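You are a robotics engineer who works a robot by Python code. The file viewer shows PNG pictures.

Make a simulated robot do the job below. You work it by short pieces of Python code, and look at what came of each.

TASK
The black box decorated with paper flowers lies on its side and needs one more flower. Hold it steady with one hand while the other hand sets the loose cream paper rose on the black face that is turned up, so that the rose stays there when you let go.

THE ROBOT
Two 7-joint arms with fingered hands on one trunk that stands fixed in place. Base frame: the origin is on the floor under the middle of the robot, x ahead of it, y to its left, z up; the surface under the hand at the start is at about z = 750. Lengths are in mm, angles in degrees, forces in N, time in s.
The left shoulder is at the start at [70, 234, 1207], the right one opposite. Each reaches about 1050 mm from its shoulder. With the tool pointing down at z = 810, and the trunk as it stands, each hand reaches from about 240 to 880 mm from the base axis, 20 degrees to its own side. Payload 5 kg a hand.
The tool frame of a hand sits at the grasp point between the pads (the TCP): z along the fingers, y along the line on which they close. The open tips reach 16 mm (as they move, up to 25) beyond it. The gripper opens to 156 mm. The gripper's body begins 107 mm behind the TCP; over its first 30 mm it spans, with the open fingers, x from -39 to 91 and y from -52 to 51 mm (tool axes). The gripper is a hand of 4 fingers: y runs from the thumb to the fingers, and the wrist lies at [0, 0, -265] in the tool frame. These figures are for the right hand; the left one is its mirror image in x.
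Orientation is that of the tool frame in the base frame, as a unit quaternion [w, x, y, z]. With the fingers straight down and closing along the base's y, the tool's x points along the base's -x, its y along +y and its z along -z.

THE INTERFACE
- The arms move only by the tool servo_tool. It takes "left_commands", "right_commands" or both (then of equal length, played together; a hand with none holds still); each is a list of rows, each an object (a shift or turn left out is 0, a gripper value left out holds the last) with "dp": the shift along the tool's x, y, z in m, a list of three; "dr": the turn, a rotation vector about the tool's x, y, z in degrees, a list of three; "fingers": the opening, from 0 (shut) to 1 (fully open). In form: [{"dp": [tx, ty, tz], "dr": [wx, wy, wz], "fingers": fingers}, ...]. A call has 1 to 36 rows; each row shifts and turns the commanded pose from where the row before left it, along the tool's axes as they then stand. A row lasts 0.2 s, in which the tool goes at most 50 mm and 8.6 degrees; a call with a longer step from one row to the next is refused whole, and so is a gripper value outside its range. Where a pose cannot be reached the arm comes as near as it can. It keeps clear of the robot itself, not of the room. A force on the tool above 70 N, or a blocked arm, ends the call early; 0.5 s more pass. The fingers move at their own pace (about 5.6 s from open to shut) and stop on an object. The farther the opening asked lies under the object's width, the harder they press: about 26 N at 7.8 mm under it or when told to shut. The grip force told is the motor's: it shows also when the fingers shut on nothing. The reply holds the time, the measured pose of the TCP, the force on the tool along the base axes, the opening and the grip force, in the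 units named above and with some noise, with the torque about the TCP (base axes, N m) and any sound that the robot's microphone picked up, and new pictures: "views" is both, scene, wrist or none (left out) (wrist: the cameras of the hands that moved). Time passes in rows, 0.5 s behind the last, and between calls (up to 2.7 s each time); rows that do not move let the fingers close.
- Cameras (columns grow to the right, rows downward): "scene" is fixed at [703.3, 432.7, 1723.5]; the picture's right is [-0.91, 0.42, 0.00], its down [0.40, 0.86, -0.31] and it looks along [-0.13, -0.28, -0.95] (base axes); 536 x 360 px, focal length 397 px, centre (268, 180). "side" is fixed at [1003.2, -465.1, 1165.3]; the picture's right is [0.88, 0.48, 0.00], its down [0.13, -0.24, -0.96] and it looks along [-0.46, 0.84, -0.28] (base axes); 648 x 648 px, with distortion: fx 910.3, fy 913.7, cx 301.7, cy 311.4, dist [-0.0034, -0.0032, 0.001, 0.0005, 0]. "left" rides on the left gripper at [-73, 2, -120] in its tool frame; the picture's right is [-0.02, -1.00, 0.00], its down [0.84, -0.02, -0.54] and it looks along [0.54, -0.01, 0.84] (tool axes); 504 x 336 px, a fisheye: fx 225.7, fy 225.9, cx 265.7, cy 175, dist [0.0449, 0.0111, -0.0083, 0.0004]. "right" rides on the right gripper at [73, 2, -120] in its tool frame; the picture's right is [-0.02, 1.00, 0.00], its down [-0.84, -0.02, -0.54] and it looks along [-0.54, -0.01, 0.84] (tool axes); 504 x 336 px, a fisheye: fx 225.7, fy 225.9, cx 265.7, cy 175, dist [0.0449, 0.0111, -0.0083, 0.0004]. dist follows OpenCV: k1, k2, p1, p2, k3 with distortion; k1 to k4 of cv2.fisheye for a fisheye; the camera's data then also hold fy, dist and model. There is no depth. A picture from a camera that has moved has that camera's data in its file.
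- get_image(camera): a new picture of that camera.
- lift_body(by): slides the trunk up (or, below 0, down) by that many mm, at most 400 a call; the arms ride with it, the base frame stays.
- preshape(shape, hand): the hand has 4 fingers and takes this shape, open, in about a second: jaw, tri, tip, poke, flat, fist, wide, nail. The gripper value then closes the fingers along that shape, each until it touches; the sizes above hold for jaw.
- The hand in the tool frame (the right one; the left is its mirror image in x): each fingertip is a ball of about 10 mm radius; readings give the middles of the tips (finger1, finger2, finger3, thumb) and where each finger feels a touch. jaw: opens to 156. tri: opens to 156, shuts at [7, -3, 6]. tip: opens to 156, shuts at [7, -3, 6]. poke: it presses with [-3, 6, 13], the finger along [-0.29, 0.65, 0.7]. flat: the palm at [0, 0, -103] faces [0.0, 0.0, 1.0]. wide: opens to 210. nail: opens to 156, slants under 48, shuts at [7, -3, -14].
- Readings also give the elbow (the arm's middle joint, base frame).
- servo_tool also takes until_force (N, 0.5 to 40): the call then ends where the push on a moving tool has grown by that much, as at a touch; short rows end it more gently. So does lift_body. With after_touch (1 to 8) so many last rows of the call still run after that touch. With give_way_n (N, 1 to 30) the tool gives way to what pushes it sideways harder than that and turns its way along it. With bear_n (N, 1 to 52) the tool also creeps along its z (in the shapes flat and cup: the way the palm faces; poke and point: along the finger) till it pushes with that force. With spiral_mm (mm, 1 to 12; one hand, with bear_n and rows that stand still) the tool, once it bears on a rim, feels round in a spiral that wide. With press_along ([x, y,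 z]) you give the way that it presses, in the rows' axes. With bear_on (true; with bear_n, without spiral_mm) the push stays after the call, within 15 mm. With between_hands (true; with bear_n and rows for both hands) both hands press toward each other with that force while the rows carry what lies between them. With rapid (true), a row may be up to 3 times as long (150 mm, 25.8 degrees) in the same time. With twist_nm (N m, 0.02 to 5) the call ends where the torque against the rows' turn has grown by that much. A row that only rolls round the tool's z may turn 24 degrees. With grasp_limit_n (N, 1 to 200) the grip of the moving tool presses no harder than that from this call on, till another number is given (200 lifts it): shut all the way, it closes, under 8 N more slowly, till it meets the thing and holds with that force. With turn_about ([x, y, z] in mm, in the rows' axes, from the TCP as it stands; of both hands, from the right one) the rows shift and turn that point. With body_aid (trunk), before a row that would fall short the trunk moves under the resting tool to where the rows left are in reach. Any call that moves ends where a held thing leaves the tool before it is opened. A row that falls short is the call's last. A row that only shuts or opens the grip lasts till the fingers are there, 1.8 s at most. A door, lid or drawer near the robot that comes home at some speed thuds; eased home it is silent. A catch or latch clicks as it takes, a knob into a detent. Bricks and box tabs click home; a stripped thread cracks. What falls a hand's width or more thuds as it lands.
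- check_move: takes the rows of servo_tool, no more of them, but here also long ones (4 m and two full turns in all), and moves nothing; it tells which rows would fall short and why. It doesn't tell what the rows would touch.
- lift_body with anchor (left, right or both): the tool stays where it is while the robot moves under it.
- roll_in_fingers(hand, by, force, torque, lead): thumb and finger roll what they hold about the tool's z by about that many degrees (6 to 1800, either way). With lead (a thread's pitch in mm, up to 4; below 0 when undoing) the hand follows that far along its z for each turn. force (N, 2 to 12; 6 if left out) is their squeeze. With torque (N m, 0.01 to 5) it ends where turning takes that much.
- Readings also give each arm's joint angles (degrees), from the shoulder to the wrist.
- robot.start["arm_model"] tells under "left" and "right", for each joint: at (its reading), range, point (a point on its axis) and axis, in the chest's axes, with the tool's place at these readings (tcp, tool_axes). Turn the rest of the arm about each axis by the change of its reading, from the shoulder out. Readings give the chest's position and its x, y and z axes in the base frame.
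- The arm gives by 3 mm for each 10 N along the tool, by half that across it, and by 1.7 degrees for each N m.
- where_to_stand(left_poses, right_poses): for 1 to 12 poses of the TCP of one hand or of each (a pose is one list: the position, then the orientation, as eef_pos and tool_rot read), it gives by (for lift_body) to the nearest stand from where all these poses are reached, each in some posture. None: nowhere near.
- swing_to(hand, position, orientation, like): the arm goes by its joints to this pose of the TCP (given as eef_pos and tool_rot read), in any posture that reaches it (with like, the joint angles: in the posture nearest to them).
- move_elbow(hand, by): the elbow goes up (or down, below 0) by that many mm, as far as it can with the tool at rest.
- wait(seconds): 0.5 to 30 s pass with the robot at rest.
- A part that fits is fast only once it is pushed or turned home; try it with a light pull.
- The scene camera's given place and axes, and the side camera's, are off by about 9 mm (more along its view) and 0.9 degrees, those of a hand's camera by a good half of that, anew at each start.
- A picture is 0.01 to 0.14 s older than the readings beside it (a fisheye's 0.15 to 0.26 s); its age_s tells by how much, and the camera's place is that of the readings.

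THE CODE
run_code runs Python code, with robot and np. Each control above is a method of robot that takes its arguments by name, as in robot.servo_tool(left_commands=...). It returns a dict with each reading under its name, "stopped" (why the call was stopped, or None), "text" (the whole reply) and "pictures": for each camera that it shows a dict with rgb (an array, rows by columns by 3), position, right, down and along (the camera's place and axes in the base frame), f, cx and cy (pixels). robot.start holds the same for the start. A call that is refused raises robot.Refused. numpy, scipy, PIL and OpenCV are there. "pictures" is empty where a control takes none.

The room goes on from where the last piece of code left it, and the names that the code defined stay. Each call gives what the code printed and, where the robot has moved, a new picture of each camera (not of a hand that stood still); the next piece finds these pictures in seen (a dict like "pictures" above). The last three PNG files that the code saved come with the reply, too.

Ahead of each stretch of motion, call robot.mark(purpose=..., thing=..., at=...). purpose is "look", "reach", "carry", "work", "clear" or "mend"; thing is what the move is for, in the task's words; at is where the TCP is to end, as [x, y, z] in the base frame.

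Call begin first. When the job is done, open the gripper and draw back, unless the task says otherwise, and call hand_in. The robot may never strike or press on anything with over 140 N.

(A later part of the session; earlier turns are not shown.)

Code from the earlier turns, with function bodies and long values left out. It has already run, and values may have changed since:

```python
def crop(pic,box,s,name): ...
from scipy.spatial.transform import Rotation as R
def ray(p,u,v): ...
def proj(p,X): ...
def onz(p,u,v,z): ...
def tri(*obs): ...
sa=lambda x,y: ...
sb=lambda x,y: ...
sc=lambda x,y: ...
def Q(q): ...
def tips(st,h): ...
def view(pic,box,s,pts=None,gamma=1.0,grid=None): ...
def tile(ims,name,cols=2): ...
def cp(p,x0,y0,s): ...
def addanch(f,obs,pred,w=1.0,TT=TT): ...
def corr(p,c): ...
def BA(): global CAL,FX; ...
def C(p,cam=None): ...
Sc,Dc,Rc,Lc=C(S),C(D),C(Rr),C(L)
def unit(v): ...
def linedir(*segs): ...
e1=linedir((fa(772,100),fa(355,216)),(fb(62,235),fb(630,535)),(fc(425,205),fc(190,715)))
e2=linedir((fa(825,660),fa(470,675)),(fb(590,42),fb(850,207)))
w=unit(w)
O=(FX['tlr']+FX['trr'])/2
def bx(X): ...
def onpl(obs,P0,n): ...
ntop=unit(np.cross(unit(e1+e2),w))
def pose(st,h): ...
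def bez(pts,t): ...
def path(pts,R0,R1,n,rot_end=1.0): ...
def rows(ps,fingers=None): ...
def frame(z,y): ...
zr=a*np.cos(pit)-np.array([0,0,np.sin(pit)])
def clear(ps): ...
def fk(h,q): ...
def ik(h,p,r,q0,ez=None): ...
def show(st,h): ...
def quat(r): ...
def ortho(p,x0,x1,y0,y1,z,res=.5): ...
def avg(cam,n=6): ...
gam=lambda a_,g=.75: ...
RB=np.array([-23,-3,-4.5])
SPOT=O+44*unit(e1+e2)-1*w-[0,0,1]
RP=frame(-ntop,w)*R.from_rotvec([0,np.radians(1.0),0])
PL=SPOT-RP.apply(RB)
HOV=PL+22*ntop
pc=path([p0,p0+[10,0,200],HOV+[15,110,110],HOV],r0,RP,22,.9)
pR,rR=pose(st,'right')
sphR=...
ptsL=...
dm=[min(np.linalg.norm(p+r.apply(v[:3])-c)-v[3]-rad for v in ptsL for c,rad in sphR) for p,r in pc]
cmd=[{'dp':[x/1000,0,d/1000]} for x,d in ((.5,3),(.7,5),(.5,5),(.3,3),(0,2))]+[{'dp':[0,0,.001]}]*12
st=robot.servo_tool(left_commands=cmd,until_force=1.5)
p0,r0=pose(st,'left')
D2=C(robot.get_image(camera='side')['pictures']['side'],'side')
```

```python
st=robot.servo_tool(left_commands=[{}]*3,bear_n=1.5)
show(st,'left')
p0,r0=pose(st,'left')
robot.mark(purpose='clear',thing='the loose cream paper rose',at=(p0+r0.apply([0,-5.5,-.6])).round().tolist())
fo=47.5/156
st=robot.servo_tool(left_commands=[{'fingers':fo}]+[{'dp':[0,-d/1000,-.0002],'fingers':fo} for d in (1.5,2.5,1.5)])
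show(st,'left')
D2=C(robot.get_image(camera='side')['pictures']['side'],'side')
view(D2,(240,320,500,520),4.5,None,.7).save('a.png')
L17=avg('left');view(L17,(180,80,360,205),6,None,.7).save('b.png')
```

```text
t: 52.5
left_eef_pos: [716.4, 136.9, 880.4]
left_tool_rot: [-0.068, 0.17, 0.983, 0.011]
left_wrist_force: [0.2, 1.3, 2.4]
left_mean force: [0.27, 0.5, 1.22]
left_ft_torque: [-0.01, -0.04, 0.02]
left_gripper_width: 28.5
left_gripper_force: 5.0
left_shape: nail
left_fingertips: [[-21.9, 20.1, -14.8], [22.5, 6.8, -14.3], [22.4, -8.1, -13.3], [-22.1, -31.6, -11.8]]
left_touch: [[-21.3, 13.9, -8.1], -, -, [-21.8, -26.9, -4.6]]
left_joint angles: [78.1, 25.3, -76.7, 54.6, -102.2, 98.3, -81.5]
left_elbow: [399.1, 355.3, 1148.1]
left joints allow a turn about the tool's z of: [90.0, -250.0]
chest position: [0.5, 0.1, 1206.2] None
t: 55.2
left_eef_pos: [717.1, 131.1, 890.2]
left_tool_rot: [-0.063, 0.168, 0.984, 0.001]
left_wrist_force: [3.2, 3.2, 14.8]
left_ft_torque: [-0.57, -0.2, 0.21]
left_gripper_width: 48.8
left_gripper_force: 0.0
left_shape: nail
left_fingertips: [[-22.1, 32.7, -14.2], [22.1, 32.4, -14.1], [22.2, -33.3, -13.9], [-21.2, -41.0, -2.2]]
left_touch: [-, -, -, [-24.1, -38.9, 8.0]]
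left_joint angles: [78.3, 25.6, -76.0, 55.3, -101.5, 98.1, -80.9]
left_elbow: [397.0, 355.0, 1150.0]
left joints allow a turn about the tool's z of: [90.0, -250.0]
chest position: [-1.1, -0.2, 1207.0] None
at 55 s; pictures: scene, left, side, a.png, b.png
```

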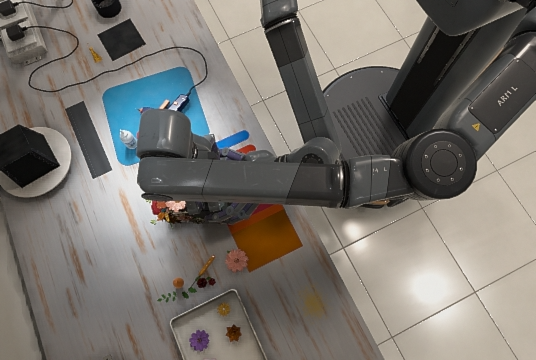

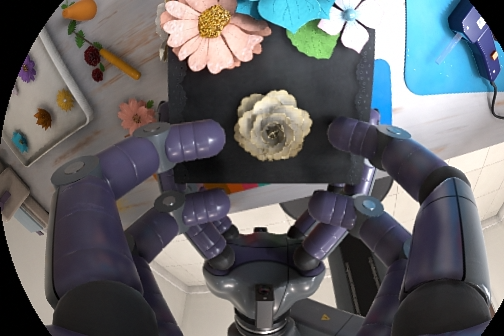

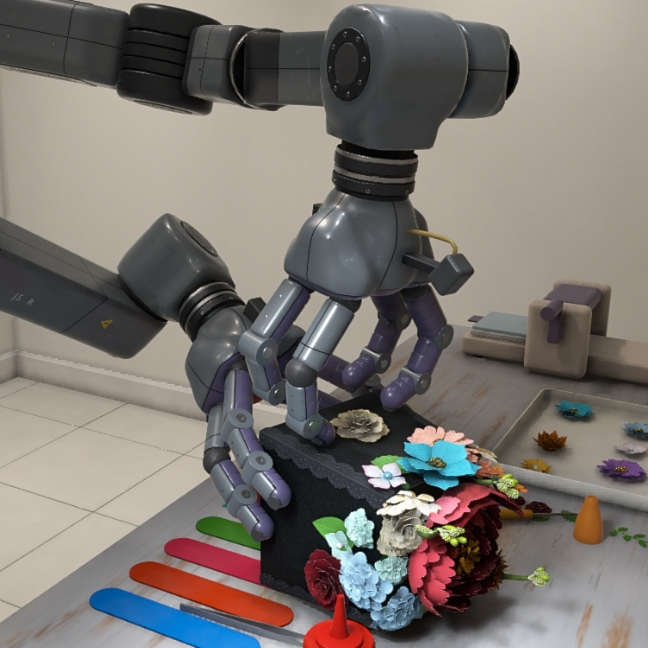

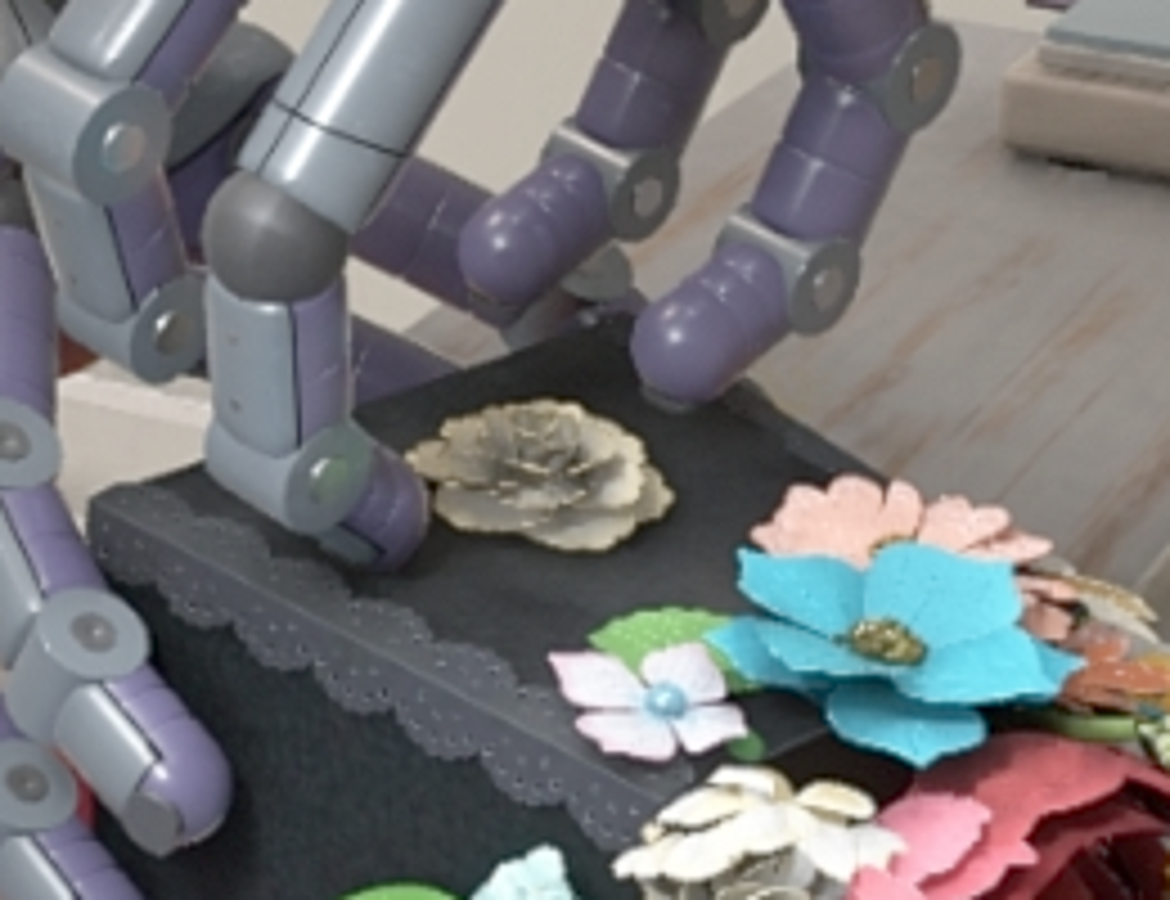

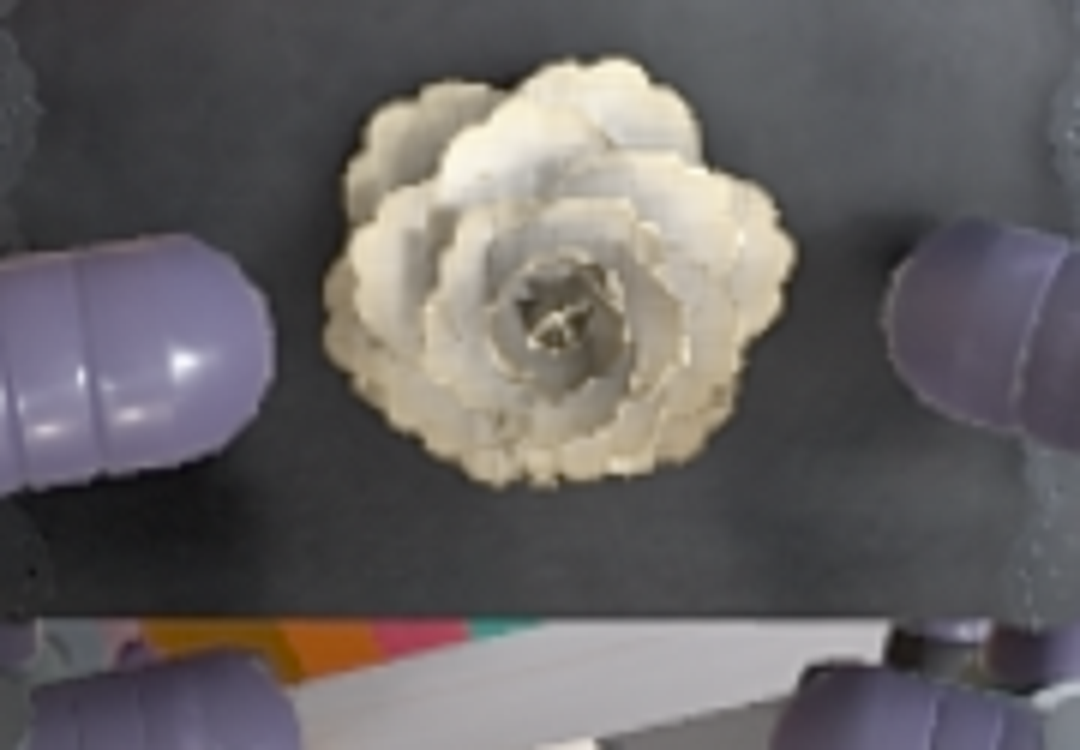

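```python
p0,r0=pose(st,'left');END=np.array([690,330,1010.])
robot.mark(purpose='clear',thing='the loose cream paper rose',at=END.tolist())
cmd=rows(path([p0,p0+70*ntop,p0+130*ntop+[0,10,0],END],r0,r0,13))
ck=robot.check_move(left_commands=cmd)['text'];print(ck)
st=robot.servo_tool(left_commands=cmd if ck.startswith('every') else cmd[:5])
show(st,'both')
```

```text
every row is in reach
left fingertips at the last pose, as now bent (base frame): [[725.0, 351.0, 1015.0], [684.0, 366.0, 1022.0], [661.0, 304.0, 1022.0], [698.0, 282.0, 1004.0]]
t: 58.2
left_eef_pos: [691.2, 328.5, 1004.4]
left_tool_rot: [-0.07, 0.171, 0.983, 0.01]
left_wrist_force: [-0.1, -0.1, -0.2]
left_ft_torque: [0.01, 0.0, 0.01]
left_gripper_width: 46.7
left_gripper_force: 0.1
left_shape: nail
left_fingertips: [[-22.1, 32.7, -14.2], [22.1, 32.4, -14.1], [22.2, -33.3, -13.9], [-22.6, -33.7, -14.6]]
left_joint angles: [85.6, 46.2, -73.7, 63.4, -99.1, 108.4, -93.8]
left_elbow: [335.0, 466.0, 1196.2]
right_eef_pos: [714.7, 134.6, 830.9]
right_tool_rot: [0.493, 0.15, 0.853, -0.089]
right_wrist_force: [-0.7, 0.4, 2.1]
right_ft_torque: [0.0, -0.04, -0.01]
right_gripper_width: 132.5
right_gripper_force: 5.8
right_shape: jaw
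right_fingertips: [[22.0, 71.4, 6.3], [-22.2, 72.8, 8.4], [-21.5, -77.8, 8.3], [22.8, -73.6, 6.6]]
right_touch: [[22.3, 63.9, 6.1], [-23.4, 65.2, -34.0], [-23.2, -67.5, -31.7], [23.4, -67.6, -3.4]]
right_joint angles: [78.9, -4.7, -118.9, 78.1, 28.0, -88.9, 33.5]
right_elbow: [408.0, -175.2, 1127.0]
left joints allow a turn about the tool's z of: [70.0, -260.0]
chest position: [-0.8, -0.8, 1207.3] None
at 58 s; pictures: scene, left, side
```

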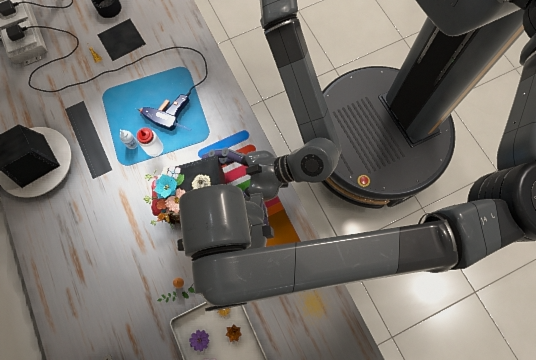

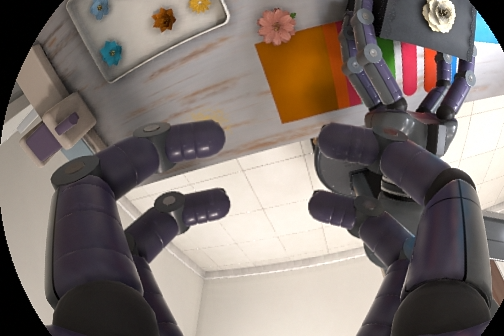

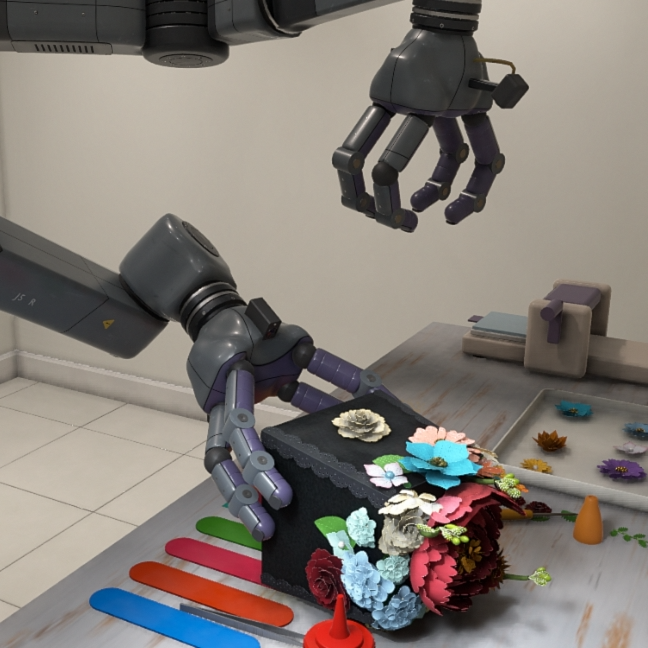

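```python
p0,r0=pose(st,'right');END=p0-135*zr
robot.mark(purpose='clear',thing='the black box',at=END.round().tolist())
cmd=[{'fingers':1.0}]+rows(path([p0,END],r0,r0,10),1.0)
ck=robot.check_move(right_commands=cmd)['text'];print(ck)
if ck.startswith('every'):
    st=robot.servo_tool(right_commands=cmd,left_commands=[{}]+[{'fingers':1.0}]*10)
    show(st,'both')
D3=C(robot.get_image(camera='side')['pictures']['side'],'side');S5=C(robot.get_image(camera='scene')['pictures']['scene'],'scene')
tile([view(Dc,(240,360,580,648),2.2,None,.8),view(D3,(240,360,580,648),2.2,None,.8)],'a.png')
```

```text
every row is in reach
right fingertips at the last pose, as now bent (base frame): [[623.0, 243.0, 876.0], [645.0, 237.0, 914.0], [594.0, 96.0, 914.0], [573.0, 107.0, 876.0]]
t: 61.7
left_eef_pos: [691.2, 328.3, 1004.4]
left_tool_rot: [-0.069, 0.171, 0.983, 0.011]
left_wrist_force: [0.7, 0.1, -0.7]
left_ft_torque: [-0.01, 0.01, 0.01]
left_gripper_width: 154.7
left_gripper_force: 0.1
left_shape: nail
left_fingertips: [[-22.1, 87.4, 5.9], [22.3, 87.9, 6.2], [22.4, -87.1, 6.1], [-21.8, -88.1, 6.3]]
left_joint angles: [85.7, 46.2, -73.8, 63.4, -99.1, 108.4, -93.7]
left_elbow: [335.0, 466.0, 1196.2]
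right_eef_pos: [603.0, 174.5, 898.5]
right_tool_rot: [0.493, 0.15, 0.852, -0.088]
right_wrist_force: [-0.7, -0.9, 0.0]
right_ft_torque: [0.03, 0.0, -0.01]
right_gripper_width: 156.5
right_gripper_force: 0.1
right_shape: jaw
right_fingertips: [[21.4, 88.0, 6.6], [-22.3, 87.7, 7.1], [-21.6, -87.8, 7.4], [22.1, -88.5, 6.2]]
right_joint angles: [80.8, -6.3, -112.7, 93.4, 30.3, -105.8, 35.9]
right_elbow: [410.3, -166.5, 1138.8]
left joints allow a turn about the tool's z of: [70.0, -260.0]
right joints allow a turn about the tool's z of: [170.0, -180.0]
chest position: [-0.9, -0.8, 1207.2] None
at 62 s; pictures: scene, right, left, side, a.png
```

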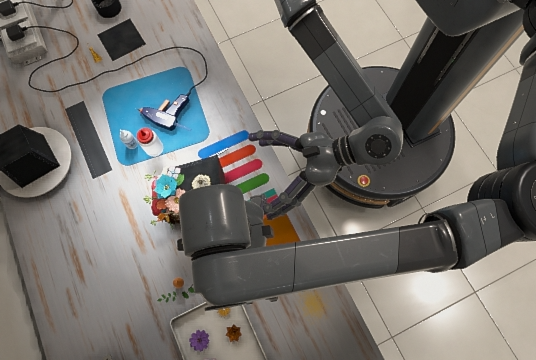

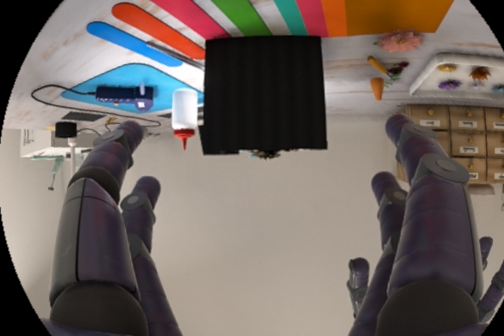

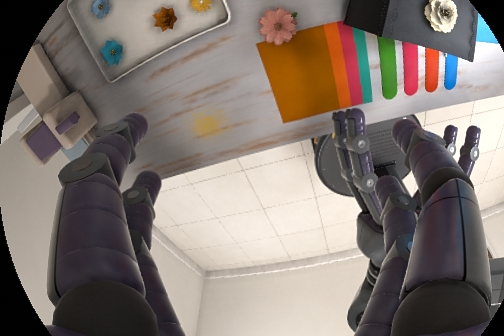

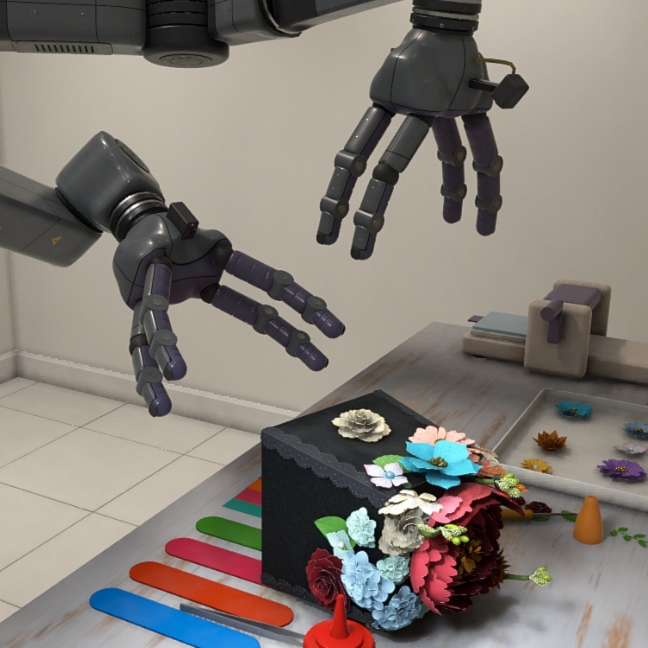

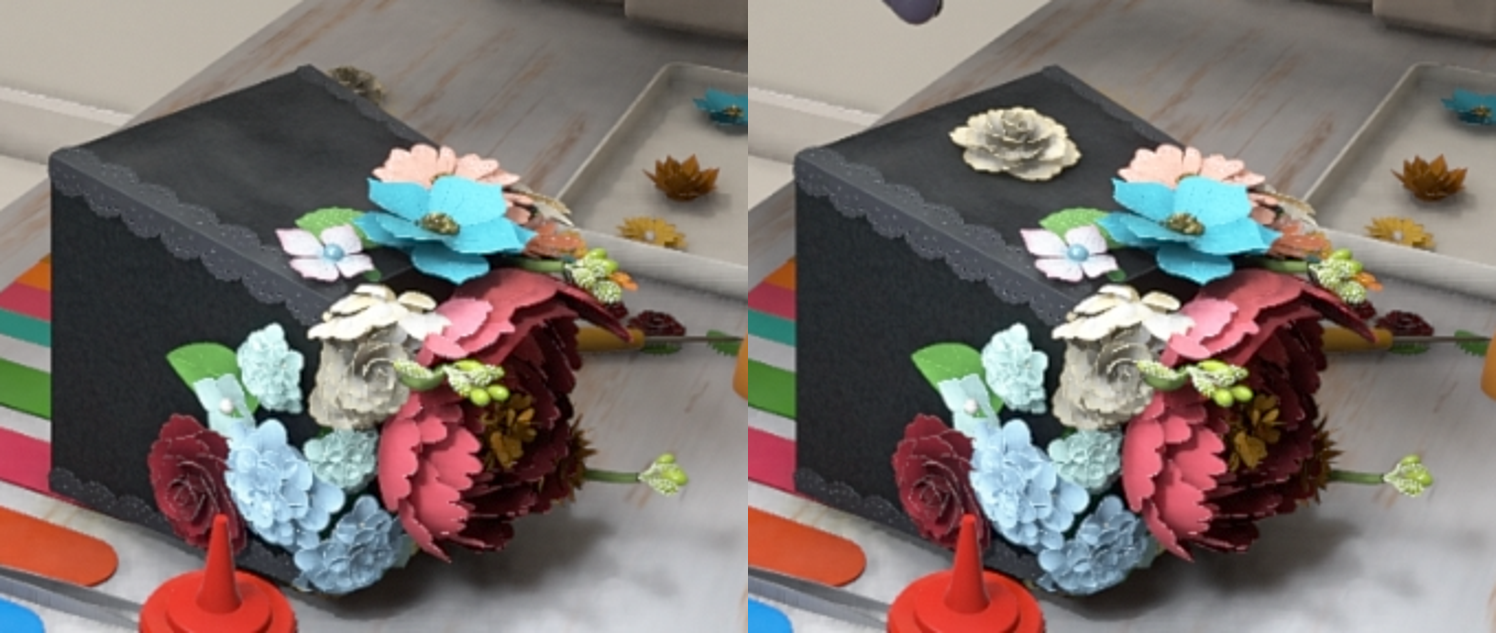

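```python
st=robot.wait(seconds=2)
D4=C(robot.get_image(camera='side')['pictures']['side'],'side')
def cen(p):
    g=np.asarray(p['rgb'],float)[407:446,331:393].mean(2);m=g>95;m[:6,:14]=False
    v,u=np.nonzero(m);return round(u.mean()+331,2),round(v.mean()+407,2)
print(cen(D3),cen(D4),bx(tri((D4,*cen(D4)),(S5,200.5,182))[0]))
```

```text
(np.float64(361.22), np.float64(424.32)) (np.float64(361.21), np.float64(424.34)) [ 43.3  -3.2 887.1]
at 64 s; pictures: scene, side
```

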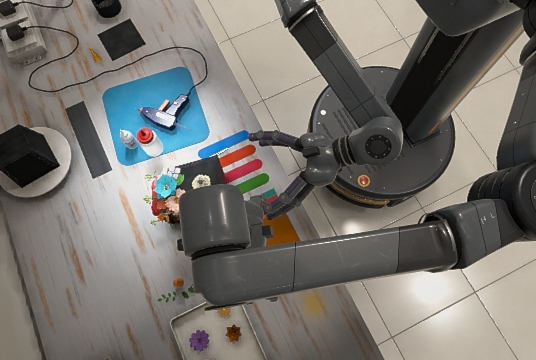

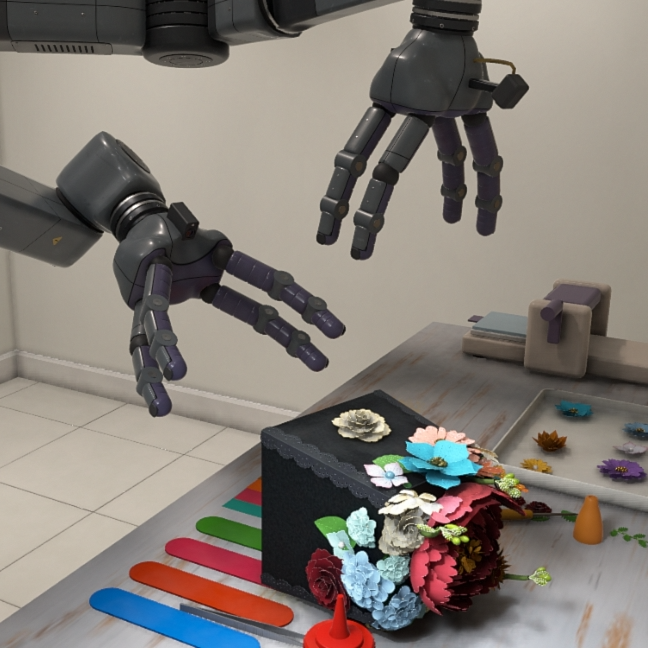

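Request:
hand_in()

```text
Handed in.
```

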